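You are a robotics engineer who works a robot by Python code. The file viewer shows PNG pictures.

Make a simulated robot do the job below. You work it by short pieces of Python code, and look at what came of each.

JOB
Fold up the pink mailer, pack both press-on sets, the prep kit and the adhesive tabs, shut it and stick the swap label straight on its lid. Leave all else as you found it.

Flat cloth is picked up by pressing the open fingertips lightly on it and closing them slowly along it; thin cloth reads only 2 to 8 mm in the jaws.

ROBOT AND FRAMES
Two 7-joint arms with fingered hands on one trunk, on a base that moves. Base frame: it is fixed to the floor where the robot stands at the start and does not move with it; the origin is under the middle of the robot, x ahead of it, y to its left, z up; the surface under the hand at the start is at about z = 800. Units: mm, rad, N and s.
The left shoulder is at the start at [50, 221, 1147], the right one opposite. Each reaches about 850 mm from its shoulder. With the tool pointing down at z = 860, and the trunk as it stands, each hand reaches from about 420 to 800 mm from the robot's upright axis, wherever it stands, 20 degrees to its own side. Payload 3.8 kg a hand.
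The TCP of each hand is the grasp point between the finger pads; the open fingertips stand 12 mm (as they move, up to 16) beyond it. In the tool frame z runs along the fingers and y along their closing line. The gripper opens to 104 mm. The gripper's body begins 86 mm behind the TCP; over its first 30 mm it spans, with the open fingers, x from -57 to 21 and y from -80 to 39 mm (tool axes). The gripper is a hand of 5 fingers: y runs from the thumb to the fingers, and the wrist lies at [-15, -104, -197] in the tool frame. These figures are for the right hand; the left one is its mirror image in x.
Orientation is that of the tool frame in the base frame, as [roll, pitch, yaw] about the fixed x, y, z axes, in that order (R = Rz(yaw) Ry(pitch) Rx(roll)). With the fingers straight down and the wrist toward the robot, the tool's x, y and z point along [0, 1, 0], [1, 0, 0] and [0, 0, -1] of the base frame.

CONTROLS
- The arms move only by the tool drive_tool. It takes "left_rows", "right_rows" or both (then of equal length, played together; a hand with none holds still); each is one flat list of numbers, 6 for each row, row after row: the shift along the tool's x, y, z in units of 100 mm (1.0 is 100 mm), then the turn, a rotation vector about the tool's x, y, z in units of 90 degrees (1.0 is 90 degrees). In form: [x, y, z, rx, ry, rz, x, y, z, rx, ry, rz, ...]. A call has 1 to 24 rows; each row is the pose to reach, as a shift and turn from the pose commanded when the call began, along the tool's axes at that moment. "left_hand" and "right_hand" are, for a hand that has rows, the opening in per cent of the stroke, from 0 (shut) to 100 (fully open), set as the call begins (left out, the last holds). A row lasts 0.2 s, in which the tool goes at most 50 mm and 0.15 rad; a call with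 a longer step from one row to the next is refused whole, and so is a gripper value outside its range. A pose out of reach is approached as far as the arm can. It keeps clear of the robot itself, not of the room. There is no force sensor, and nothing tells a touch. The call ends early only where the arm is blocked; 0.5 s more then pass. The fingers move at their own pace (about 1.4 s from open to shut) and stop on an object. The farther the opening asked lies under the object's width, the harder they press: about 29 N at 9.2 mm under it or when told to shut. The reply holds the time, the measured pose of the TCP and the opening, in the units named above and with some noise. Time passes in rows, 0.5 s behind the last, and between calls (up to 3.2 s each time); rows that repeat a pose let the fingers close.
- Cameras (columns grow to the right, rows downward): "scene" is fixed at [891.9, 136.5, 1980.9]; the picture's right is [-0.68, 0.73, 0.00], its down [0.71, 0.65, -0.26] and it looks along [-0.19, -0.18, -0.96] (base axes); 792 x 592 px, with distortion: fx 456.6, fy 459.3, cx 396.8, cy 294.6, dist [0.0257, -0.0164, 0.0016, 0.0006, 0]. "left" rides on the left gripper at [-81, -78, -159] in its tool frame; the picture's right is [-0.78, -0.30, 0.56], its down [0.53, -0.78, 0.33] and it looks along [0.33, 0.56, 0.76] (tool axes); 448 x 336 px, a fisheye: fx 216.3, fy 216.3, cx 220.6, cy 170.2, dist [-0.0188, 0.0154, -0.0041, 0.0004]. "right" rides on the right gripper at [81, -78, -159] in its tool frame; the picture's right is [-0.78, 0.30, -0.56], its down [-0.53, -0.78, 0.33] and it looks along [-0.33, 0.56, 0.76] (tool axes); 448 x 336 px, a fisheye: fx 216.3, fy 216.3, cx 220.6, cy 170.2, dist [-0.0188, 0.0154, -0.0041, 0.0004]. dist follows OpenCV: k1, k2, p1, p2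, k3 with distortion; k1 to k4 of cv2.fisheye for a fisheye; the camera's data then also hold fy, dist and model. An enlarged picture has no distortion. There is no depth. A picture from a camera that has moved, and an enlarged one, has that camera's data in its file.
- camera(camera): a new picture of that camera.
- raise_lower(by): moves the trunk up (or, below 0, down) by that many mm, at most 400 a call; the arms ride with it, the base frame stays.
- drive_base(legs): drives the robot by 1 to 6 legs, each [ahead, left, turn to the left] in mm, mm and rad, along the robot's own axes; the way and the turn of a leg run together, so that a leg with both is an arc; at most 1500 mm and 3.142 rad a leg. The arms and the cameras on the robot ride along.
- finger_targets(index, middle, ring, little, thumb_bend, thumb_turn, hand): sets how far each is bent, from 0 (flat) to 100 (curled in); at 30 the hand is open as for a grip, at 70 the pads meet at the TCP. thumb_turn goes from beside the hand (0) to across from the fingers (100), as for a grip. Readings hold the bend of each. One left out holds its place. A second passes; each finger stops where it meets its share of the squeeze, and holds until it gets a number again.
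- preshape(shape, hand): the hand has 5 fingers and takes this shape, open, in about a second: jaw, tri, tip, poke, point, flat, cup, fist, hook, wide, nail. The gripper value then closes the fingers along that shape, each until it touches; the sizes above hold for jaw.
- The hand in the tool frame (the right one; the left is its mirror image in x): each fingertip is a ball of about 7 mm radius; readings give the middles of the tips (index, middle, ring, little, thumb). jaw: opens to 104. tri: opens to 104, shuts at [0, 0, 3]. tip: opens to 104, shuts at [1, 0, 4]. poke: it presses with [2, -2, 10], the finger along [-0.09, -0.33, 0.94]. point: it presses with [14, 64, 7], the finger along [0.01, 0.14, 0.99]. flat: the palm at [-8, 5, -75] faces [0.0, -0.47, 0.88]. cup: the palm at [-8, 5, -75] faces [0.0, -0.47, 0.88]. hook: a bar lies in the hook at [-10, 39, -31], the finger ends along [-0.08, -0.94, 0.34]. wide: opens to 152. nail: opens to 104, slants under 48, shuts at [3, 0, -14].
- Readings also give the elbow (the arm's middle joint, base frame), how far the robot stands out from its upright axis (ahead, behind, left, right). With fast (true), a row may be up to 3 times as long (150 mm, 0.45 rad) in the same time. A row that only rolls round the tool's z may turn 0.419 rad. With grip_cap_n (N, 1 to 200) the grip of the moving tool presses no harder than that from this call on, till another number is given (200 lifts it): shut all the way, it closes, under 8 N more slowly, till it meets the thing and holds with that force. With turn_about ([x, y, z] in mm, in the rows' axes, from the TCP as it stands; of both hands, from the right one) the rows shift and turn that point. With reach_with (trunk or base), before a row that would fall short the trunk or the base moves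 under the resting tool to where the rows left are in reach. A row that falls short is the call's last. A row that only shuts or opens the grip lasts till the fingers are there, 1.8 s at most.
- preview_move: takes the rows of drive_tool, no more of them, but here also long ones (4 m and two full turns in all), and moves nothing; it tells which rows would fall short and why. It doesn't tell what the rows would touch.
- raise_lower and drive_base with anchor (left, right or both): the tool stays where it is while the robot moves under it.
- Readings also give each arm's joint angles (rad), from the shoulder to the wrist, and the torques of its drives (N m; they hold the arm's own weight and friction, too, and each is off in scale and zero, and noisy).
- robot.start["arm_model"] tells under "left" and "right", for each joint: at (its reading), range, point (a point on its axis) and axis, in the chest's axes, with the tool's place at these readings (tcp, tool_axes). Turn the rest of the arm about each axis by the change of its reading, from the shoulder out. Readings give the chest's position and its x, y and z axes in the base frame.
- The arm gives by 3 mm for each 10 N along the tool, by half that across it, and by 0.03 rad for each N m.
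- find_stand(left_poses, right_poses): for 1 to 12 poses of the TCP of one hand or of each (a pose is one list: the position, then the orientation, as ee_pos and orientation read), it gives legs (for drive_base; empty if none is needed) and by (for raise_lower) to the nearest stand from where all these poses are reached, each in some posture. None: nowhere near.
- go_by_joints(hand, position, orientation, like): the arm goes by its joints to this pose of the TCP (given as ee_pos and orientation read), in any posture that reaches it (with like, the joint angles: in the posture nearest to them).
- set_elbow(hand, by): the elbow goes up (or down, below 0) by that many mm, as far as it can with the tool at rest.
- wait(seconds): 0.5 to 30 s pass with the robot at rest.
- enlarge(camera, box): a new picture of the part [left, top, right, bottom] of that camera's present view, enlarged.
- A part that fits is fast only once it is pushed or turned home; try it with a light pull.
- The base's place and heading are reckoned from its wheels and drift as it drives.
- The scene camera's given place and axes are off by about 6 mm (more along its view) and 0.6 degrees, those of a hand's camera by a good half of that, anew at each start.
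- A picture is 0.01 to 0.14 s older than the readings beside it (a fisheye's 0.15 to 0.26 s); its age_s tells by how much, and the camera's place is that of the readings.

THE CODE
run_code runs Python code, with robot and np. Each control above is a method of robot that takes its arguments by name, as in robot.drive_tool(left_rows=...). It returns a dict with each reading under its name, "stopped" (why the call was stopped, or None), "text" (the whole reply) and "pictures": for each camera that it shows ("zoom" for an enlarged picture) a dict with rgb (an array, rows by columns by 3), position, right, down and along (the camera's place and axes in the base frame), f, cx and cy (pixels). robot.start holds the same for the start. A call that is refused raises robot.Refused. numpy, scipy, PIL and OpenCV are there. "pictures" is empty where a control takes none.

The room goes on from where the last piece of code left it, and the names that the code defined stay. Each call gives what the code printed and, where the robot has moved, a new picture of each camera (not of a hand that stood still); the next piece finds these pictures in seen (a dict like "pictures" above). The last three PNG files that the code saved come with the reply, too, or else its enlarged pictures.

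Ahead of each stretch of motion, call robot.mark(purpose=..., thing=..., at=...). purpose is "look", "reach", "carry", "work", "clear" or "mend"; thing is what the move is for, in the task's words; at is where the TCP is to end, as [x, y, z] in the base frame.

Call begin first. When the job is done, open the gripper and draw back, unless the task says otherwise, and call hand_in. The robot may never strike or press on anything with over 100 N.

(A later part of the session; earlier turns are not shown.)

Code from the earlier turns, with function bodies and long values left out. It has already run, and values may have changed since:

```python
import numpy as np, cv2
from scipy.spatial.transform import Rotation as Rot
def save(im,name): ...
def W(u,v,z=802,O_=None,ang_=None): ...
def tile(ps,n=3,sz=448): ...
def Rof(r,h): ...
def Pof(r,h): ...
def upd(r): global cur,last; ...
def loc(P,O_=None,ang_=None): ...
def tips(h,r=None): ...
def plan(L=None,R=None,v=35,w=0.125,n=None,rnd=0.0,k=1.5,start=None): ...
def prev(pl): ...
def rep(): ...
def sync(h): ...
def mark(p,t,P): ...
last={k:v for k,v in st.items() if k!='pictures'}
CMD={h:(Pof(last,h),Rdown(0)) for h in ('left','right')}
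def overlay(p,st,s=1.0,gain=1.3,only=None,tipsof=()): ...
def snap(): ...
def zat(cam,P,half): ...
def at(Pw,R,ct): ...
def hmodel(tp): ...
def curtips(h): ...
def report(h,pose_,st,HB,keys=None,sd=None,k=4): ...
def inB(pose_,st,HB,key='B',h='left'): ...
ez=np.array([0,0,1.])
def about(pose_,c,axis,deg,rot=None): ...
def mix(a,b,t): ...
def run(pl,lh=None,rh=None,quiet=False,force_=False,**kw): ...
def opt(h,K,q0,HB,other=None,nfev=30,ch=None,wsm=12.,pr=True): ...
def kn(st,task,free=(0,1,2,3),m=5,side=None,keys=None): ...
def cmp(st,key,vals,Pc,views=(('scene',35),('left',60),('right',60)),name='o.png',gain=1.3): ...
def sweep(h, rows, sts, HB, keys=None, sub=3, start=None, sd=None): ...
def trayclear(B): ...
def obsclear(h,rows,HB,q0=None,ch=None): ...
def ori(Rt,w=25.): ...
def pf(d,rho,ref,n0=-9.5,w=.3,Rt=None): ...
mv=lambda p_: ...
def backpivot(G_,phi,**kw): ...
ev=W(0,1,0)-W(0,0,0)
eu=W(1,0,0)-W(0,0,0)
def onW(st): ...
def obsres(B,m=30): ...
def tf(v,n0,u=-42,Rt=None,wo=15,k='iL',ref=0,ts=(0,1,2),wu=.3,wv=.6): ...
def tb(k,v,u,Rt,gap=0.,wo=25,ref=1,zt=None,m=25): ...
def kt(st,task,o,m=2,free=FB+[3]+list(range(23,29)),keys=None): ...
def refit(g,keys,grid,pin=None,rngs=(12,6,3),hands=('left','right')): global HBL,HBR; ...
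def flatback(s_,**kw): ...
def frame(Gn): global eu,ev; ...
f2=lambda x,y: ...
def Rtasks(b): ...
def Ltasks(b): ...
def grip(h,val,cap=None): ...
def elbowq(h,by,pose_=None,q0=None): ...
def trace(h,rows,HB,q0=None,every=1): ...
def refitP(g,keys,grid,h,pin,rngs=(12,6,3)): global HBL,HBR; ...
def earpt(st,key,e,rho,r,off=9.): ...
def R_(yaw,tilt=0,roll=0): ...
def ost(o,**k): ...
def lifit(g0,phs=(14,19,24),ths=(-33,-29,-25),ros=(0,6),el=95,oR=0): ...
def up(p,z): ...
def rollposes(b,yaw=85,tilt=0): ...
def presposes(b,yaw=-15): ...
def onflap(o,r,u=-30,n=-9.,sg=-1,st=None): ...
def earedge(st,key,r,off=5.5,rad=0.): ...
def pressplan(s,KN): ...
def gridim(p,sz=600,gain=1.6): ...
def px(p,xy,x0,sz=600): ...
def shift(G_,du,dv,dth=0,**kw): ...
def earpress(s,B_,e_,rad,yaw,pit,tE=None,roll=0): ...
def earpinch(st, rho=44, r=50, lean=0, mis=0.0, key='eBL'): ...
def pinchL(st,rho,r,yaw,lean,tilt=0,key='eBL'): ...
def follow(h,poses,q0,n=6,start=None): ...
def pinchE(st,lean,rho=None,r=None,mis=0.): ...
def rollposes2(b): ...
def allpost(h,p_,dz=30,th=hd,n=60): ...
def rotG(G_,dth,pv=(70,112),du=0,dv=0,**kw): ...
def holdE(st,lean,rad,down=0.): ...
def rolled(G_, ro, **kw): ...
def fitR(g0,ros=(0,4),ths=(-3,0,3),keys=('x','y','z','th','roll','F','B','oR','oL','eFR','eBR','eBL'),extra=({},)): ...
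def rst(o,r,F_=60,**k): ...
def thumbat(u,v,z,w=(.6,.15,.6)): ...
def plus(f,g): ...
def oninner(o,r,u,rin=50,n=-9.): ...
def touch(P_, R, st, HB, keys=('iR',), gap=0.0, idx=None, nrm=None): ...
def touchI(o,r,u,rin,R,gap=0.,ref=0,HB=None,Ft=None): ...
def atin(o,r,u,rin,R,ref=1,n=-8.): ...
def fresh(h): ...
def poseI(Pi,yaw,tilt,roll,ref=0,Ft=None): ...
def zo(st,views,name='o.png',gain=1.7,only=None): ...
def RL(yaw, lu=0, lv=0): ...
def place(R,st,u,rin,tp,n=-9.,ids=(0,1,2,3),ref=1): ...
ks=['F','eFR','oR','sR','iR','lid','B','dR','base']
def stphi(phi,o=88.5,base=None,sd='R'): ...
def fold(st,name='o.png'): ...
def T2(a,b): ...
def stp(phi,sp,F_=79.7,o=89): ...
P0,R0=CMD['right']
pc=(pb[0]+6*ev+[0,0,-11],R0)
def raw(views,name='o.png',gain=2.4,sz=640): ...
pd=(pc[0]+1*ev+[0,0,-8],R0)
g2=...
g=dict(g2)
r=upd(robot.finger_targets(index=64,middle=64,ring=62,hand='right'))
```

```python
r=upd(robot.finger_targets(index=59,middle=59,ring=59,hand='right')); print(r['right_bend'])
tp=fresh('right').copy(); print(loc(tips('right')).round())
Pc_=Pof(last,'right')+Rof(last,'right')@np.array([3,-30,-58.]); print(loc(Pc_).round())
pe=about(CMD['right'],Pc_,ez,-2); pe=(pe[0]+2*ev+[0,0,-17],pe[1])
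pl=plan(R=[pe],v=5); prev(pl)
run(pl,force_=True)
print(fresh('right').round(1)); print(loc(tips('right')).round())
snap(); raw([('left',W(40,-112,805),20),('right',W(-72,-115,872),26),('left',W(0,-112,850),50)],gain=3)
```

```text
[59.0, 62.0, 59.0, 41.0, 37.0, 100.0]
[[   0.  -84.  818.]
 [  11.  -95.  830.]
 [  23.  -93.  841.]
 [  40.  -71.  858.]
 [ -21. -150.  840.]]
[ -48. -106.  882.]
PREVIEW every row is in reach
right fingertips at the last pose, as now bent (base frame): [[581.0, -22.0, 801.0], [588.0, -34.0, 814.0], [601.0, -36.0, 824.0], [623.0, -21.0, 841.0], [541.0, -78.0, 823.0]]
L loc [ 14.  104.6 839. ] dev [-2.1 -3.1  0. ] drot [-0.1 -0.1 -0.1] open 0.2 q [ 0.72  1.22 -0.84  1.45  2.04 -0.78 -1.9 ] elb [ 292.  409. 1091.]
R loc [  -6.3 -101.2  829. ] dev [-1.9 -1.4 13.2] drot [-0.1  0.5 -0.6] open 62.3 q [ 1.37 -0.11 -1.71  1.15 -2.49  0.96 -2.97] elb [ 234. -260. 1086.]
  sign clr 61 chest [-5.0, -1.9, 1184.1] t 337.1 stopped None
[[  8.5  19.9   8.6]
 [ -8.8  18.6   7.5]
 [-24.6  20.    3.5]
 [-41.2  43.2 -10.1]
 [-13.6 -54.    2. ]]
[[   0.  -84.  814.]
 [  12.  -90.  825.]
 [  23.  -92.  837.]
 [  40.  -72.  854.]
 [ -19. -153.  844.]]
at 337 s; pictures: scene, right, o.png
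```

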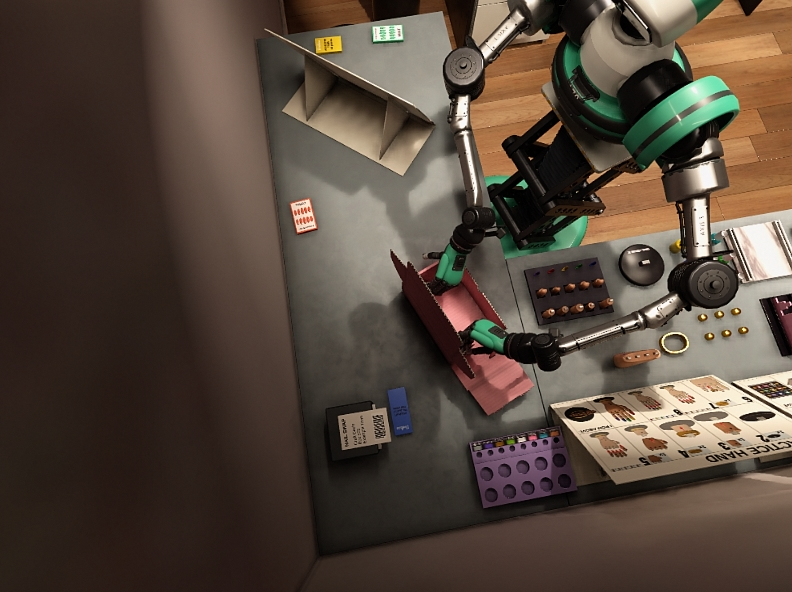

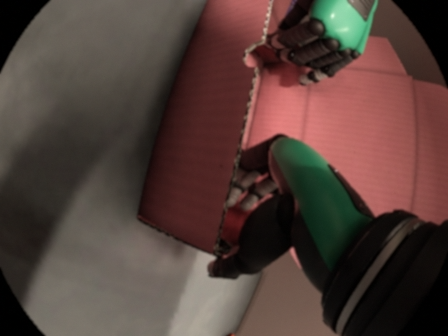

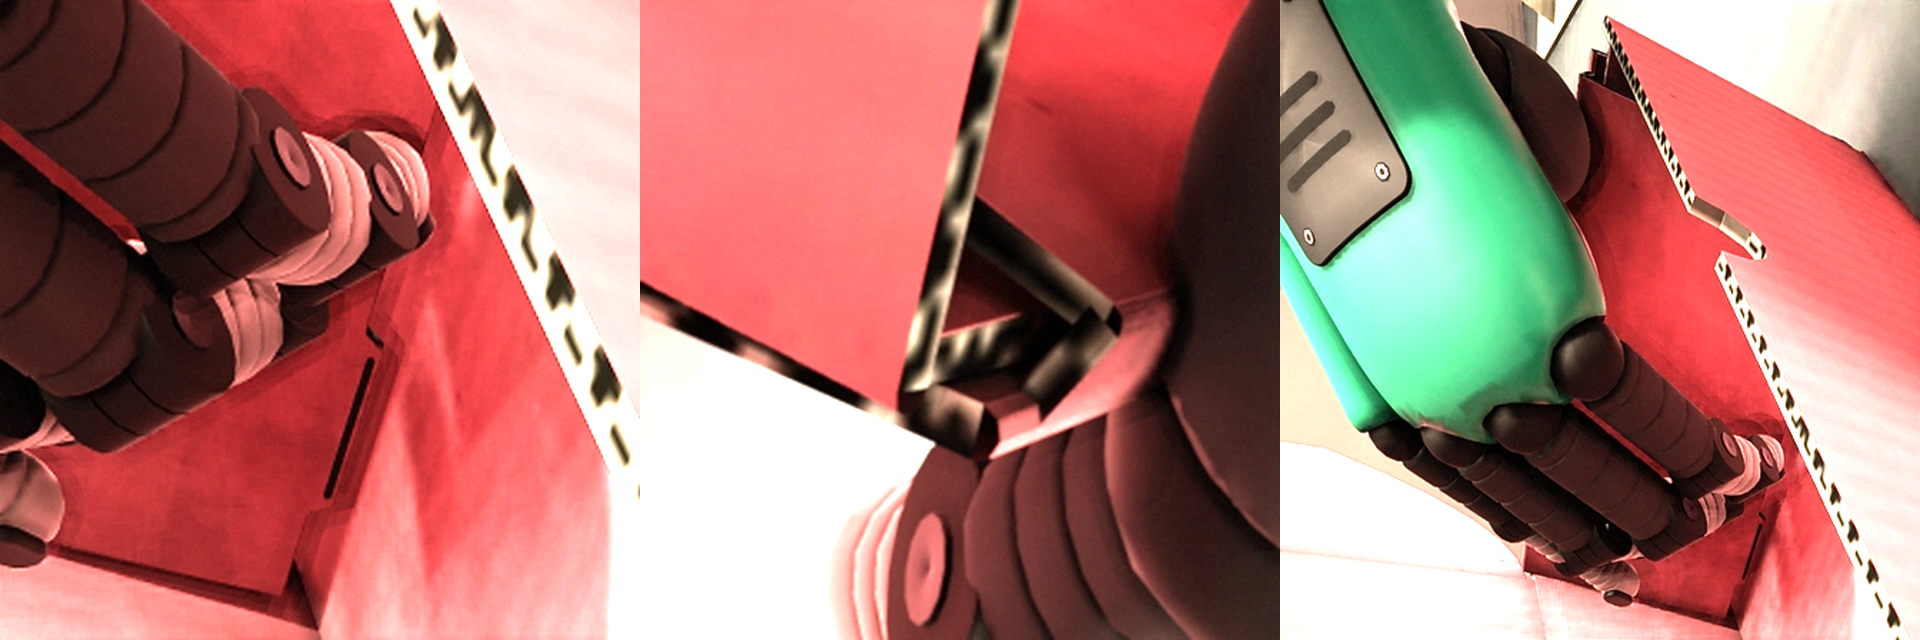

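```python
tp=curtips('right').copy(); tp[4]=[-4,-50,2]; H=hmodel(tp)
R=RL(46,24,-10)
pTop=at(W(-12,-112,897),R,tp[0])
Pn=(Pof(last,'right'),Rof(last,'right'))
pm0=(Pn[0]+[0,0,10],CMD['right'][1])
pm1=at(W(-6,-80,865),mix(Pn,pTop,.6)[1],tp[0]); pm2=at(W(-10,-95,896),R,tp[0])
st=stp(55,65,84,o=89)
for p_ in (pm1,pm2,pTop,up(pTop,-12)): print(loc(p_[0]+tp@p_[1].T).round().tolist(),report('right',p_,st,H,ks,k=3))
pl=plan(R=[pm0,pm1,pm2,pTop],v=16,w=0.09,rnd=0.6); trace('right',pl['right'],H); prev(pl)
mark('work','right side wall of the pink mailer',pTop[0])
run(pl,force_=True)
print(fresh('right').round(1)); print(loc(tips('right')).round())
snap()
g2=refit(dict(stp(55,65,84,o=89)),['x','y','th','F','B','oL','eFL'],{'th':(-17,-16),'F':(82,85)},rngs=(8,5,3))
fold(g2)
```

```text
[[-6.0, -80.0, 865.0], [5.0, -90.0, 874.0], [15.0, -96.0, 886.0], [35.0, -81.0, 906.0], [-39.0, -142.0, 874.0]] ['34:oR 8', '1:iR 8', '2:iR 10']
[[-10.0, -95.0, 896.0], [0.0, -107.0, 904.0], [10.0, -115.0, 914.0], [30.0, -106.0, 937.0], [-49.0, -155.0, 896.0]] ['0:sR 16', '1:sR 16', '10:sR 25']
[[-12.0, -112.0, 897.0], [-2.0, -124.0, 905.0], [8.0, -132.0, 915.0], [28.0, -123.0, 938.0], [-51.0, -172.0, 897.0]] ['0:sR 9', '10:sR 18', '1:sR 18']
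[[-12.0, -112.0, 885.0], [-2.0, -124.0, 893.0], [8.0, -132.0, 903.0], [28.0, -123.0, 926.0], [-51.0, -172.0, 885.0]] ['0:sR -3', '10:sR 6', '1:sR 7']
['63(5) m0.03', '62(5) m0.03', '59(8)', '56(8)', '51(9)', '44(9)', '38(9)', '34(9)', '33(9)'] [ 1.37  0.18 -1.55  1.58 -2.65  1.03 -2.56] [ 205. -344. 1092.]
PREVIEW every row is in reach
right fingertips at the last pose, as now bent (base frame): [[557.0, -45.0, 898.0], [564.0, -60.0, 905.0], [570.0, -71.0, 916.0], [592.0, -67.0, 939.0], [504.0, -102.0, 901.0]]
L loc [ 15.6 107.1 838.5] dev [-0.4 -0.7 -0.5] drot [ 0.3  0.  -0.2] open 0.2 q [ 0.72  1.23 -0.84  1.46  2.04 -0.78 -1.9 ] elb [ 294.  409. 1093.]
R loc [ -26.5 -133.8  901.5] dev [-3.9 -2.7 -3.7] drot [-0.8 -0.9 -1.5] open 59.0 q [ 1.47  0.18 -1.67  1.62 -2.66  1.04 -2.42] elb [ 217. -344. 1114.]
  sign clr 35 chest [-0.5, -1.6, 1182.8] t 340.3 stopped None
[[  9.9  18.6   6.7]
 [ -8.1  17.3   6.8]
 [-24.   18.    1.9]
 [-40.1  41.8 -12.2]
 [ -9.9 -52.1   2.5]]
[[ -18. -115.  894.]
 [  -7. -127.  902.]
 [   1. -136.  913.]
 [  21. -127.  936.]
 [ -53. -179.  895.]]
{'x': 603.14, 'y': 59.78, 'th': -16.0, 'F': 80.35, 'B': 88.89, 'oL': 12.51, 'eFL': 53.6} n 115 rms 0.61
at 340 s; pictures: scene, right, o.png
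```

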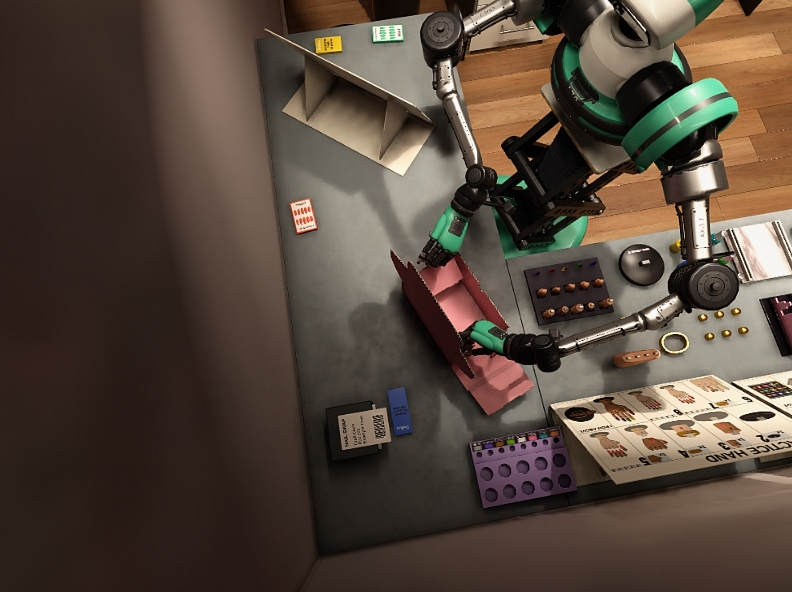

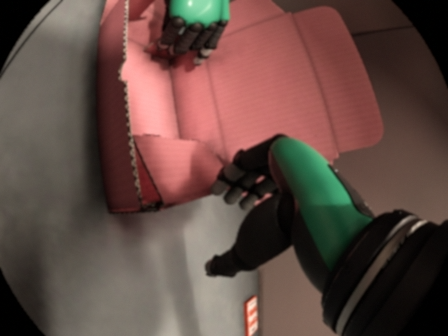

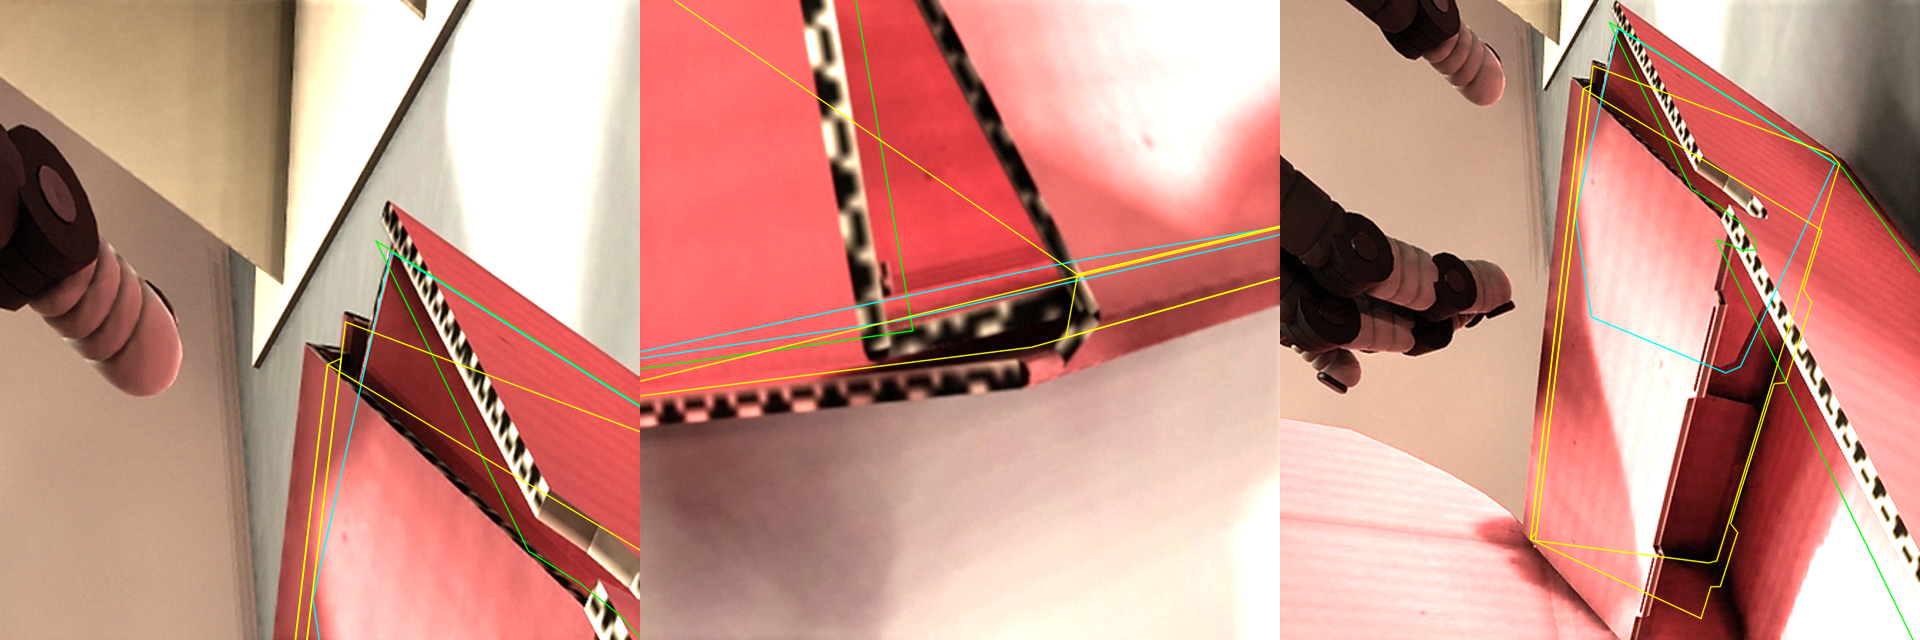

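```python
g=dict(g2,F=77.5,sR=40,iR=74,oR=88.5); frame(g)
# the robot's own command after the stop differs from my copy: take the free hand's measured pose
sync('right')
ims=[]
for c,P_,hf in [('left',W(70,-105,875),16),('right',W(70,-90,870),30),('right',W(30,112,810),26),('right',W(74,-60,850),60),('scene',W(74,-116,850),14),('left',W(-72,-115,877),22)]:
    p=zat(c,P_,hf); ims.append(overlay(p,g,600/p['rgb'].shape[1],gain=1.5,only=['B','iR','oR','eBL','F']))
save(tile(ims,3,600),'o.png')
```

```text
at 340 s; pictures: o.png
```

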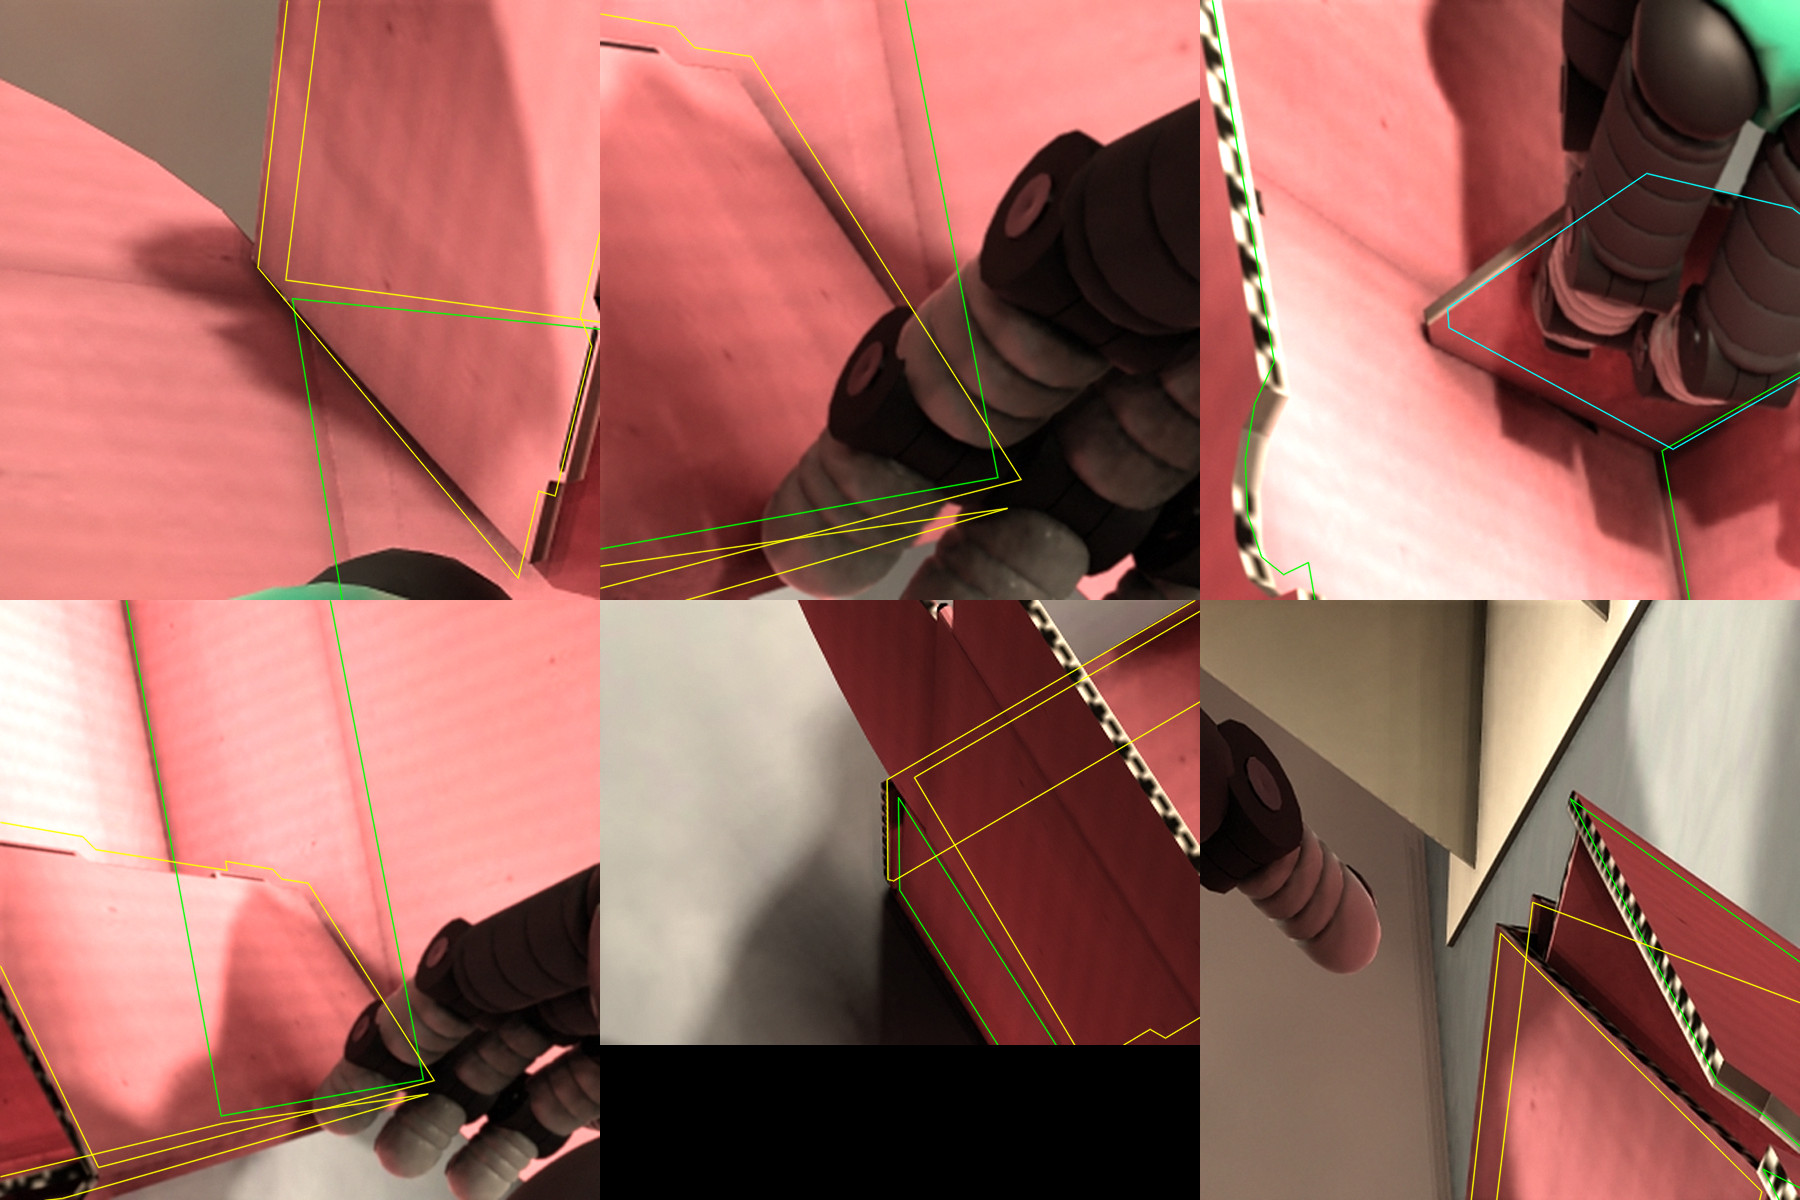

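```python
tp=fresh('right').copy(); H=hmodel(tp); print(tp.round(1))
def stq(phi,sp,F_,o=89): return dict(g,F=F_,oR=o,sR=sp,iR=phi+180-o-sp,eFR=89.5,eBR=89.5)
def place2(R,st,a,uth,n):
    p_=place(R,st,-15,a,tp,n=n,ref=2); T=loc(p_[0]+tp@R.T); return (p_[0]+eu*(uth-T[4,0]),R)
stA=stq(23,40,77.5,88.5)
pA=place2(RL(26,13,-10),stA,32,-102,-12); pA0=(pA[0]+[0,0,24]-6*eu-12*ev,RL(34,17,-10))
pB=place2(RL(9,13,-10),stq(26,40,89),34,-80.5,-9)
for p_,st in ((pA0,stA),(pA,stA),(pB,stq(26,40,89))): print(loc(p_[0]+tp@p_[1].T).round().tolist(),report('right',p_,st,H,ks,k=4))
pl=plan(R=[(pA0[0],pA0[1],16),(pA[0],pA[1],12),(pB[0],pB[1],5)],w=0.075,rnd=0.6); trace('right',pl['right'],H); prev(pl)
for p_ in pl['right'][:8]: print(loc(p_[0]+tp@p_[1].T)[[2,4]].round().tolist(),report('right',p_,stA,H,['F','eFR','oR','sR','iR'],k=2))
```

```text
[[  8.1  23.6   4.2]
 [ -9.8  22.7   4.8]
 [-25.9  23.7   0.3]
 [-41.7  47.8 -13.6]
 [-13.3 -46.7   0.9]]
[[-57.0, -62.0, 895.0], [-48.0, -77.0, 899.0], [-40.0, -88.0, 909.0], [-17.0, -84.0, 930.0], [-103.0, -120.0, 894.0]] ['4:F 15', '1:iR 23', '0:iR 24', '34:F 25']
[[-49.0, -53.0, 870.0], [-42.0, -69.0, 874.0], [-35.0, -81.0, 883.0], [-10.0, -82.0, 903.0], [-102.0, -104.0, 870.0]] ['1:iR 3', '4:F 3', '0:iR 6', '2:iR 6']
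[[-15.0, -49.0, 865.0], [-13.0, -67.0, 868.0], [-11.0, -81.0, 875.0], [12.0, -90.0, 897.0], [-80.0, -83.0, 859.0]] ['4:F -4', '34:F -3', '1:iR -0', '33:F 0']
['36(9)', '41(9)', '48(9)', '57(9)', '57(5)', '56(5)', '56(5)', '58(5)', '60(5)', '62(5)', '65(5)', '69(5)', '73(5)', '77(6)', '79(6) m0.08'] [ 1.31 -0.24 -1.61  1.18 -2.78  1.37 -1.9 ] [ 233. -223. 1078.]
PREVIEW every row is in reach
right fingertips at the last pose, as now bent (base frame): [[574.0, 17.0, 864.0], [571.0, 0.0, 868.0], [569.0, -14.0, 875.0], [589.0, -29.0, 896.0], [501.0, 3.0, 858.0]]
[[1.0, -131.0, 915.0], [-54.0, -174.0, 899.0]] ['0:iR 9', '1:sR 15']
[[-8.0, -122.0, 914.0], [-64.0, -163.0, 898.0]] ['0:iR 12', '1:sR 13']
[[-18.0, -112.0, 912.0], [-76.0, -150.0, 897.0]] ['0:iR 16', '1:iR 16']
[[-27.0, -102.0, 911.0], [-88.0, -137.0, 896.0]] ['4:oR 18', '1:iR 19']
[[-37.0, -92.0, 909.0], [-99.0, -125.0, 894.0]] ['4:F 14', '1:iR 21']
[[-39.0, -86.0, 901.0], [-103.0, -115.0, 887.0]] ['4:F 9', '1:iR 17']
[[-37.0, -83.0, 890.0], [-102.0, -108.0, 877.0]] ['4:F 3', '1:iR 9']
[[-34.0, -82.0, 883.0], [-101.0, -103.0, 870.0]] ['4:F 2', '1:iR 3']
at 340 s; pictures: scene
```

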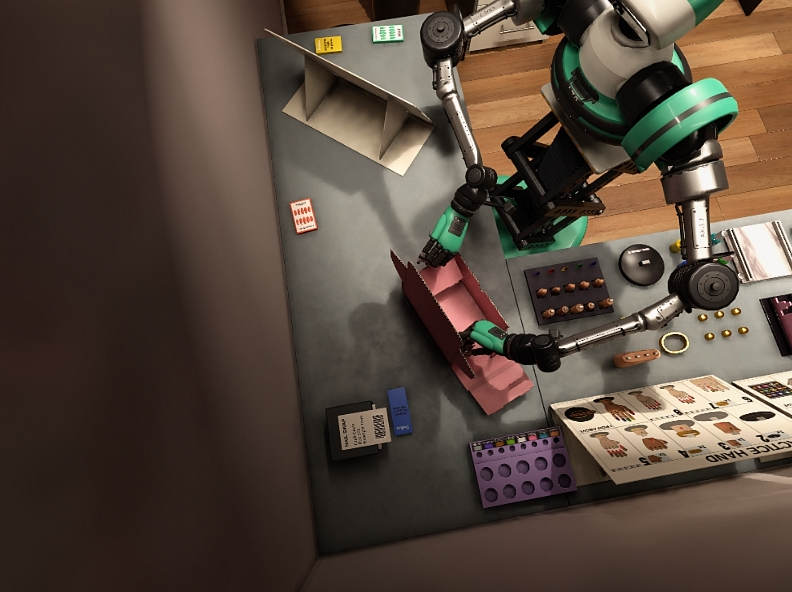

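```python
r=upd(robot.wait(seconds=0.5)); print(r['text'])
def truecmd(h):
    Tt=np.array(r[h+'_fingertips'],float); q=robot.preview_move(**{h+'_rows':[0.]*6}); T=np.array(q[[x for x in q if 'fingertips' in x][0]],float)
    # more points through rotated rows give the orientation too
    A=[Tt];Bw=[T]
    for row in ([1.,0,0,0,0,0],[-1.,0,0,0,0,0],[0,1.,0,0,0,0],[0,-1.,0,0,0,0],[0,0,-1.,0,0,0]):
        q=robot.preview_move(**{h+'_rows':row}); ks_=[x for x in q if 'fingertips' in x]
        if ks_ and 'every row is in reach' in q['text']: A.append(Tt+np.array(row[:3])*100); Bw.append(np.array(q[ks_[0]],float))
    A=np.vstack(A); Bw=np.vstack(Bw); Rm=Rot.align_vectors(Bw-Bw.mean(0),A-A.mean(0))[0].as_matrix(); P=Bw.mean(0)-Rm@A.mean(0)
    print(h,len(A),'res %.1f'%abs(P+A@Rm.T-Bw).max(),'dP',(loc(P)-loc(CMD[h][0])).round(1),'dR',np.degrees(Rot.from_matrix(Rm@CMD[h][1].T).as_rotvec()).round(1),'meas-cmd',(loc(Pof(last,h))-loc(P)).round(1))
    return P,Rm
cR=truecmd('right'); cL=truecmd('left')
```

```text
clock: 340.8
left_ee_pos: [648.5, 155.6, 837.2]
left_orientation: [-3.135, -0.579, -0.257]
left_opening: 0.1
left_shape: wide
left_bend: [71.0, 71.0, 72.0, 48.0, 66.0, 100.0]
left_fingertips: [[-5.0, 3.7, 3.2], [12.2, 1.9, 4.0], [27.3, 0.4, 0.3], [42.9, 37.9, -12.2], [3.0, -9.5, 1.1]]
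left_joint angles: [0.716, 1.229, -0.843, 1.459, 2.04, -0.775, -1.895]
left_joint torques: [4.36, 6.95, 6.1, 0.72, -0.06, 0.22, 0.07]
left_elbow: [293.7, 408.7, 1092.9]
right_ee_pos: [539.2, -62.4, 901.4]
right_orientation: [2.966, 0.441, 2.054]
right_opening: 59.0
right_shape: fingers
right_bend: [59.0, 59.0, 59.0, 41.0, 36.0, 100.0]
right_fingertips: [[6.4, 22.8, 4.2], [-11.3, 20.4, 3.6], [-26.6, 21.8, 0.5], [-43.2, 45.8, -13.6], [-15.0, -49.5, 0.6]]
right_joint angles: [1.466, 0.185, -1.67, 1.623, -2.656, 1.042, -2.419]
right_joint torques: [14.33, -2.59, 7.66, 1.69, -0.76, -0.28, 0.07]
right_elbow: [215.6, -346.0, 1113.1]
trunk travel left (down, up): [-255.0, 201.0]
robot x, y, heading: [2.6, 0.9, -0.368]
stands out: [592.0, 345.0, 551.0, 331.0]
chest position: [-0.5, -1.5, 1182.8]
chest axes: [[0.9284, -0.3558, -0.1069], [0.3579, 0.9337, 0.0005], [0.0996, -0.0387, 0.9943]]
right 30 res 1.3 dP [ 0.6  2.3 -0.5] dR [-0.1  0.  -0. ] meas-cmd [-0.6 -2.1  0.4]
left 30 res 0.8 dP [-0.1 -1.6 -6.5] dR [ 0.2  0.7 -0.3] meas-cmd [-0.4  0.4  4.7]
at 341 s; pictures: scene
```

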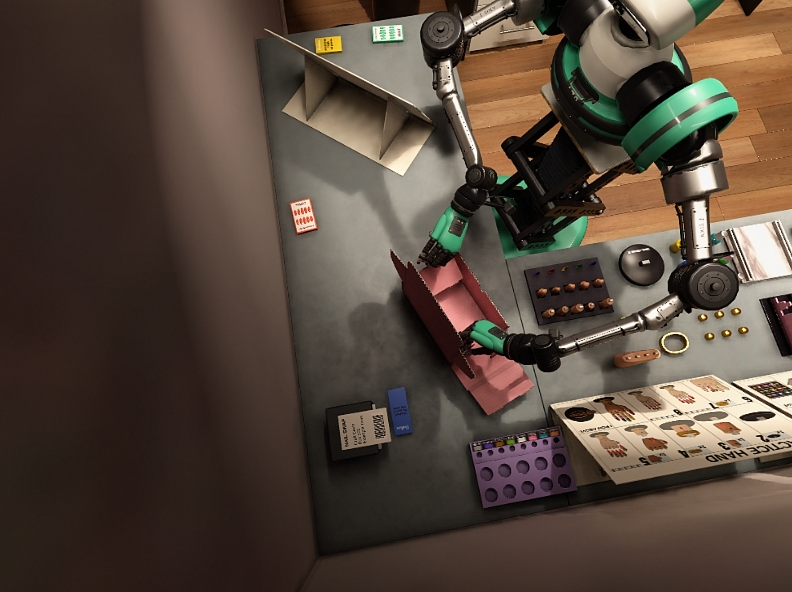

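```python
CMD['right']=cR; CMD['left']=cL
tp=curtips('right').copy(); H=hmodel(tp)
pA=place2(RL(22,14,-10),stA,33,-104,-11.5); pA0=(pA[0]+[0,0,22]-4*eu-12*ev,RL(31,17,-10))
pB=place2(RL(5,13,-10),stq(26,40,89),34,-80.5,-9)
for p_,st in ((pA0,stA),(pA,stA),(pB,stq(26,40,89))): print(loc(p_[0]+tp@p_[1].T).round().tolist(),report('right',p_,st,H,ks,k=4))
pl=plan(R=[(pA0[0],pA0[1],16),(pA[0],pA[1],12),(pB[0],pB[1],5)],L=[up(CMD['left'],-7)],w=0.075,rnd=0.6); trace('right',pl['right'],H); prev(pl)
mark('mend','front wall of the pink mailer',pB[0])
run(pl)
print(fresh('right').round(1)); print(loc(tips('right')).round())
snap(); fold(stq(26,40,88))
```

```text
[[-52.0, -61.0, 891.0], [-46.0, -77.0, 896.0], [-38.0, -88.0, 904.0], [-14.0, -86.0, 926.0], [-102.0, -118.0, 889.0]] ['4:F 10', '34:F 19', '1:iR 20', '0:iR 21']
[[-46.0, -52.0, 869.0], [-42.0, -69.0, 874.0], [-36.0, -81.0, 881.0], [-11.0, -84.0, 902.0], [-104.0, -100.0, 867.0]] ['1:iR 2', '2:iR 4', '0:iR 5', '34:F 5']
[[-11.0, -50.0, 865.0], [-12.0, -67.0, 869.0], [-10.0, -82.0, 875.0], [11.0, -92.0, 896.0], [-80.0, -79.0, 858.0]] ['34:F -6', '4:F -4', '33:F -4', '2:iR -0']
['37(9)', '42(9)', '51(9)', '58(5)', '56(5)', '56(5)', '58(5)', '61(5)', '64(5)', '67(5)', '71(5)', '75(6) m0.07', '80(6) m0.06', '84(6) m0.05', '86(6) m0.05'] [ 1.3  -0.28 -1.6   1.12 -2.81  1.39 -1.86] [ 232. -211. 1076.]
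PREVIEW every row is in reach
left fingertips at the last pose, as now bent (base frame): [[645.0, 152.0, 820.0], [660.0, 150.0, 829.0], [671.0, 149.0, 840.0], [668.0, 111.0, 859.0], [654.0, 163.0, 826.0]]
right fingertips at the last pose, as now bent (base frame): [[577.0, 15.0, 865.0], [573.0, -1.0, 868.0], [571.0, -16.0, 875.0], [588.0, -32.0, 897.0], [504.0, 6.0, 858.0]]
L loc [ 17.  105.6 836.1] dev [-0.6  1.4 10.6] drot [-0.2 -0.9  0.3] open 0.8 q [ 0.71  1.22 -0.84  1.45  2.04 -0.77 -1.9 ] elb [ 292.  411. 1090.]
R loc [-34.8 -59.7 865.3] dev [-1.  -1.6 -0.4] drot [-0.   0.1  0.1] open 61.5 q [ 1.33 -0.27 -1.65  1.13 -2.76  1.38 -1.82] elb [ 235. -212. 1084.]
  sign clr 86 chest [-1.6, -0.6, 1183.3] t 344.3 stopped None
[[  6.1  21.3   4.1]
 [-11.5  21.5   4.5]
 [-26.8  22.1   0.4]
 [-43.3  45.5 -14.2]
 [-16.1 -51.4   1.3]]
[[-14. -52. 865.]
 [-12. -69. 868.]
 [-11. -83. 875.]
 [ 10. -94. 897.]
 [-83. -82. 857.]]
at 344 s; pictures: scene, right, o.png
```

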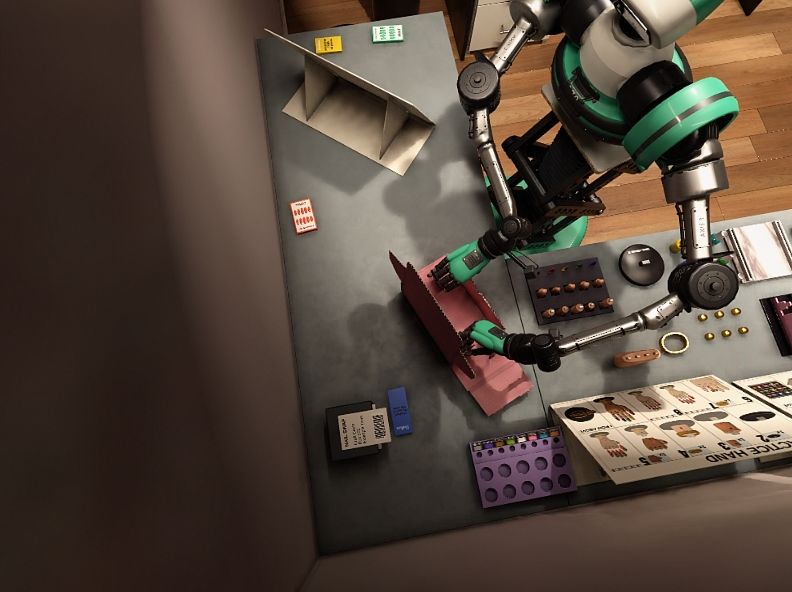

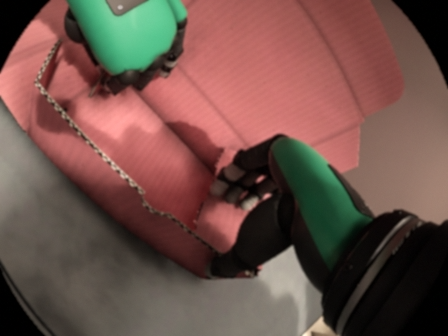

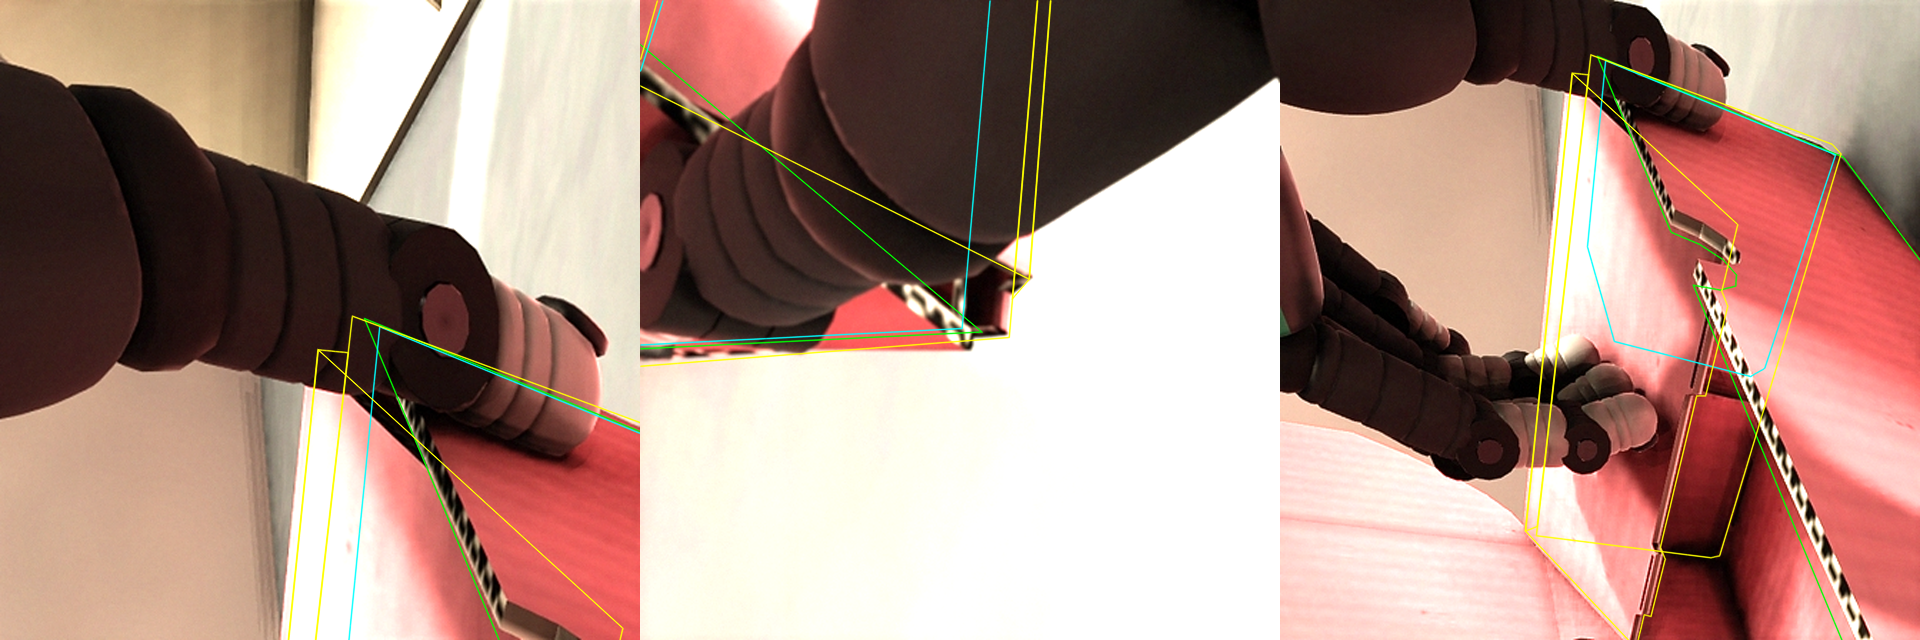

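```python
tp=curtips('right').copy(); H=hmodel(tp); g=dict(g,F=88)
pC1=place2(RL(11,6,-10),stq(48,42,89),41,-81.5,-8)
pC=place2(RL(19,0,-11),stq(70,45,89,90),46,-82,-7)
for p_,st in ((pC1,stq(48,42,89)),(pC,stq(70,45,89,90))): print(loc(p_[0]+tp@p_[1].T).round().tolist(),inB(p_,st,H,'iR','right')[:4,2].round())
pl=plan(R=[pC1,pC],v=6,w=0.05,rnd=0.7); trace('right',pl['right'],H)
mark('work','right side wall of the pink mailer',pC[0])
run(pl)
print(fresh('right').round(1)); print(loc(tips('right')).round())
snap(); fold(stq(70,45,89,90))
```

```text
[[-14.0, -52.0, 847.0], [-11.0, -68.0, 849.0], [-8.0, -82.0, 856.0], [17.0, -91.0, 875.0], [-81.0, -87.0, 849.0]] [-24. -14.  -8. -14.]
[[-20.0, -62.0, 831.0], [-15.0, -79.0, 834.0], [-9.0, -92.0, 840.0], [18.0, -97.0, 856.0], [-82.0, -106.0, 842.0]] [-32. -17.  -7.  -8.]
['87(5)', '87(5)', '87(5)', '87(6)', '85(6)', '82(6)', '80(6)', '79(6)', '78(6)'] [ 1.32 -0.23 -1.57  1.04 -2.49  1.24 -2.21] [ 233. -226. 1083.]
L loc [ 16.7 104.5 836.1] dev [-0.9  0.3 10.6] drot [-0.2 -0.9  0.3] open 0.0 q [ 0.71  1.22 -0.84  1.45  2.04 -0.77 -1.91] elb [ 292.  411. 1090.]
R loc [-39.  -74.5 838.2] dev [-0.4 -0.5  0.8] drot [ 0.  -0.2 -0. ] open 59.9 q [ 1.33 -0.22 -1.58  1.06 -2.48  1.24 -2.19] elb [ 236. -230. 1082.]
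  sign clr 77 chest [-1.6, -0.3, 1183.3] t 346.6 stopped None
[[  5.5  22.    4.1]
 [-10.7  21.1   4.1]
 [-27.1  22.9  -1.2]
 [-42.7  45.3 -14. ]
 [-13.8 -50.4   2. ]]
[[ -20.  -63.  832.]
 [ -16.  -79.  835.]
 [  -9.  -92.  843.]
 [  18.  -97.  857.]
 [ -82. -104.  842.]]
at 347 s; pictures: scene, right, o.png
```

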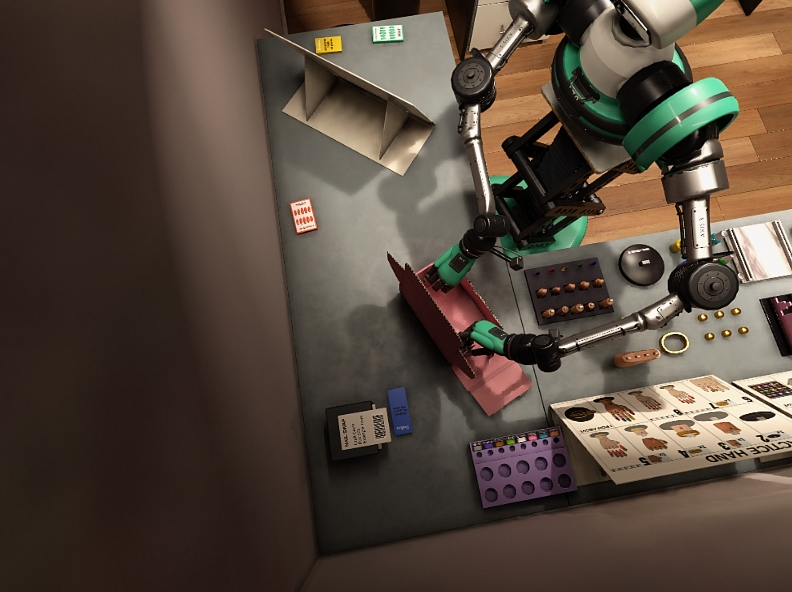

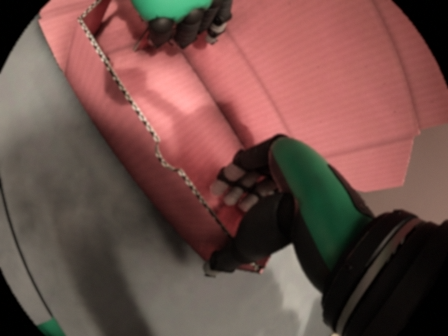

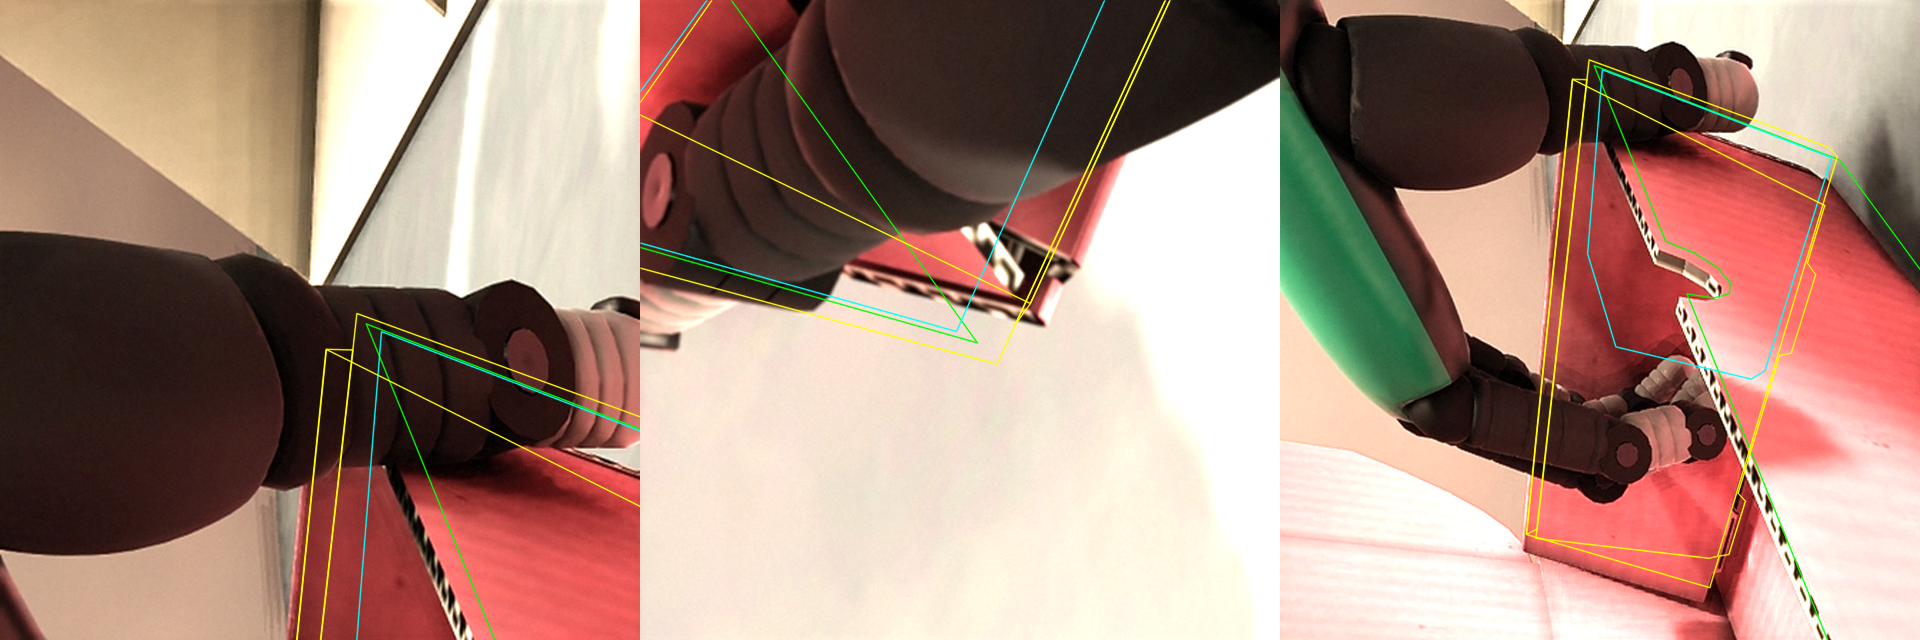

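```python
g2=refit(dict(stq(70,45,90.5,90),th=-14.5),['x','y','th','B','oL','eFL'],{'th':(-15.5,-14.5),'x':(604,607)},rngs=(6,4,3)); frame(g2); g=dict(g2)
def spine(name='o.png',extra=()):
    raw([('right',W(-72,-115,877),16),('left',W(66,-112,876),14),('left',W(40,-105,810),22)]+list(extra),name,gain=2.2,sz=600)
spine('o2.png')
run(plan(L=[up(CMD['left'],12.5)],n=3))
snap(); spine()
g3=refit(dict(g),['x','y','th','B','F'],{'B':(86,89)},rngs=(6,4,3))
```

```text
{'x': 607.23, 'y': 57.18, 'th': -13.89, 'B': 88.91, 'oL': 2.67, 'eFL': 53.6} n 137 rms 0.58
L loc [ 16.  105.6 838.1] dev [-0.8  0.6  0.1] drot [ 0.1 -0.1 -0. ] open 0.0 q [ 0.72  1.23 -0.84  1.46  2.04 -0.79 -1.89] elb [ 289.  412. 1095.]
R loc [-45.1 -71.5 837.6] dev [ 0.8 -0.5  0.2] drot [ 0.1 -0.2 -0. ] open 57.6 q [ 1.33 -0.22 -1.58  1.06 -2.48  1.24 -2.19] elb [ 236. -228. 1083.]
  sign clr 73 chest [2.7, -0.8, 1183.9] t 348.2 stopped None
{'x': 604.14, 'y': 52.73, 'th': -13.39, 'B': 86.12, 'F': 91.57} n 76 rms 1.07
at 348 s; pictures: scene, o2.png, o.png
```

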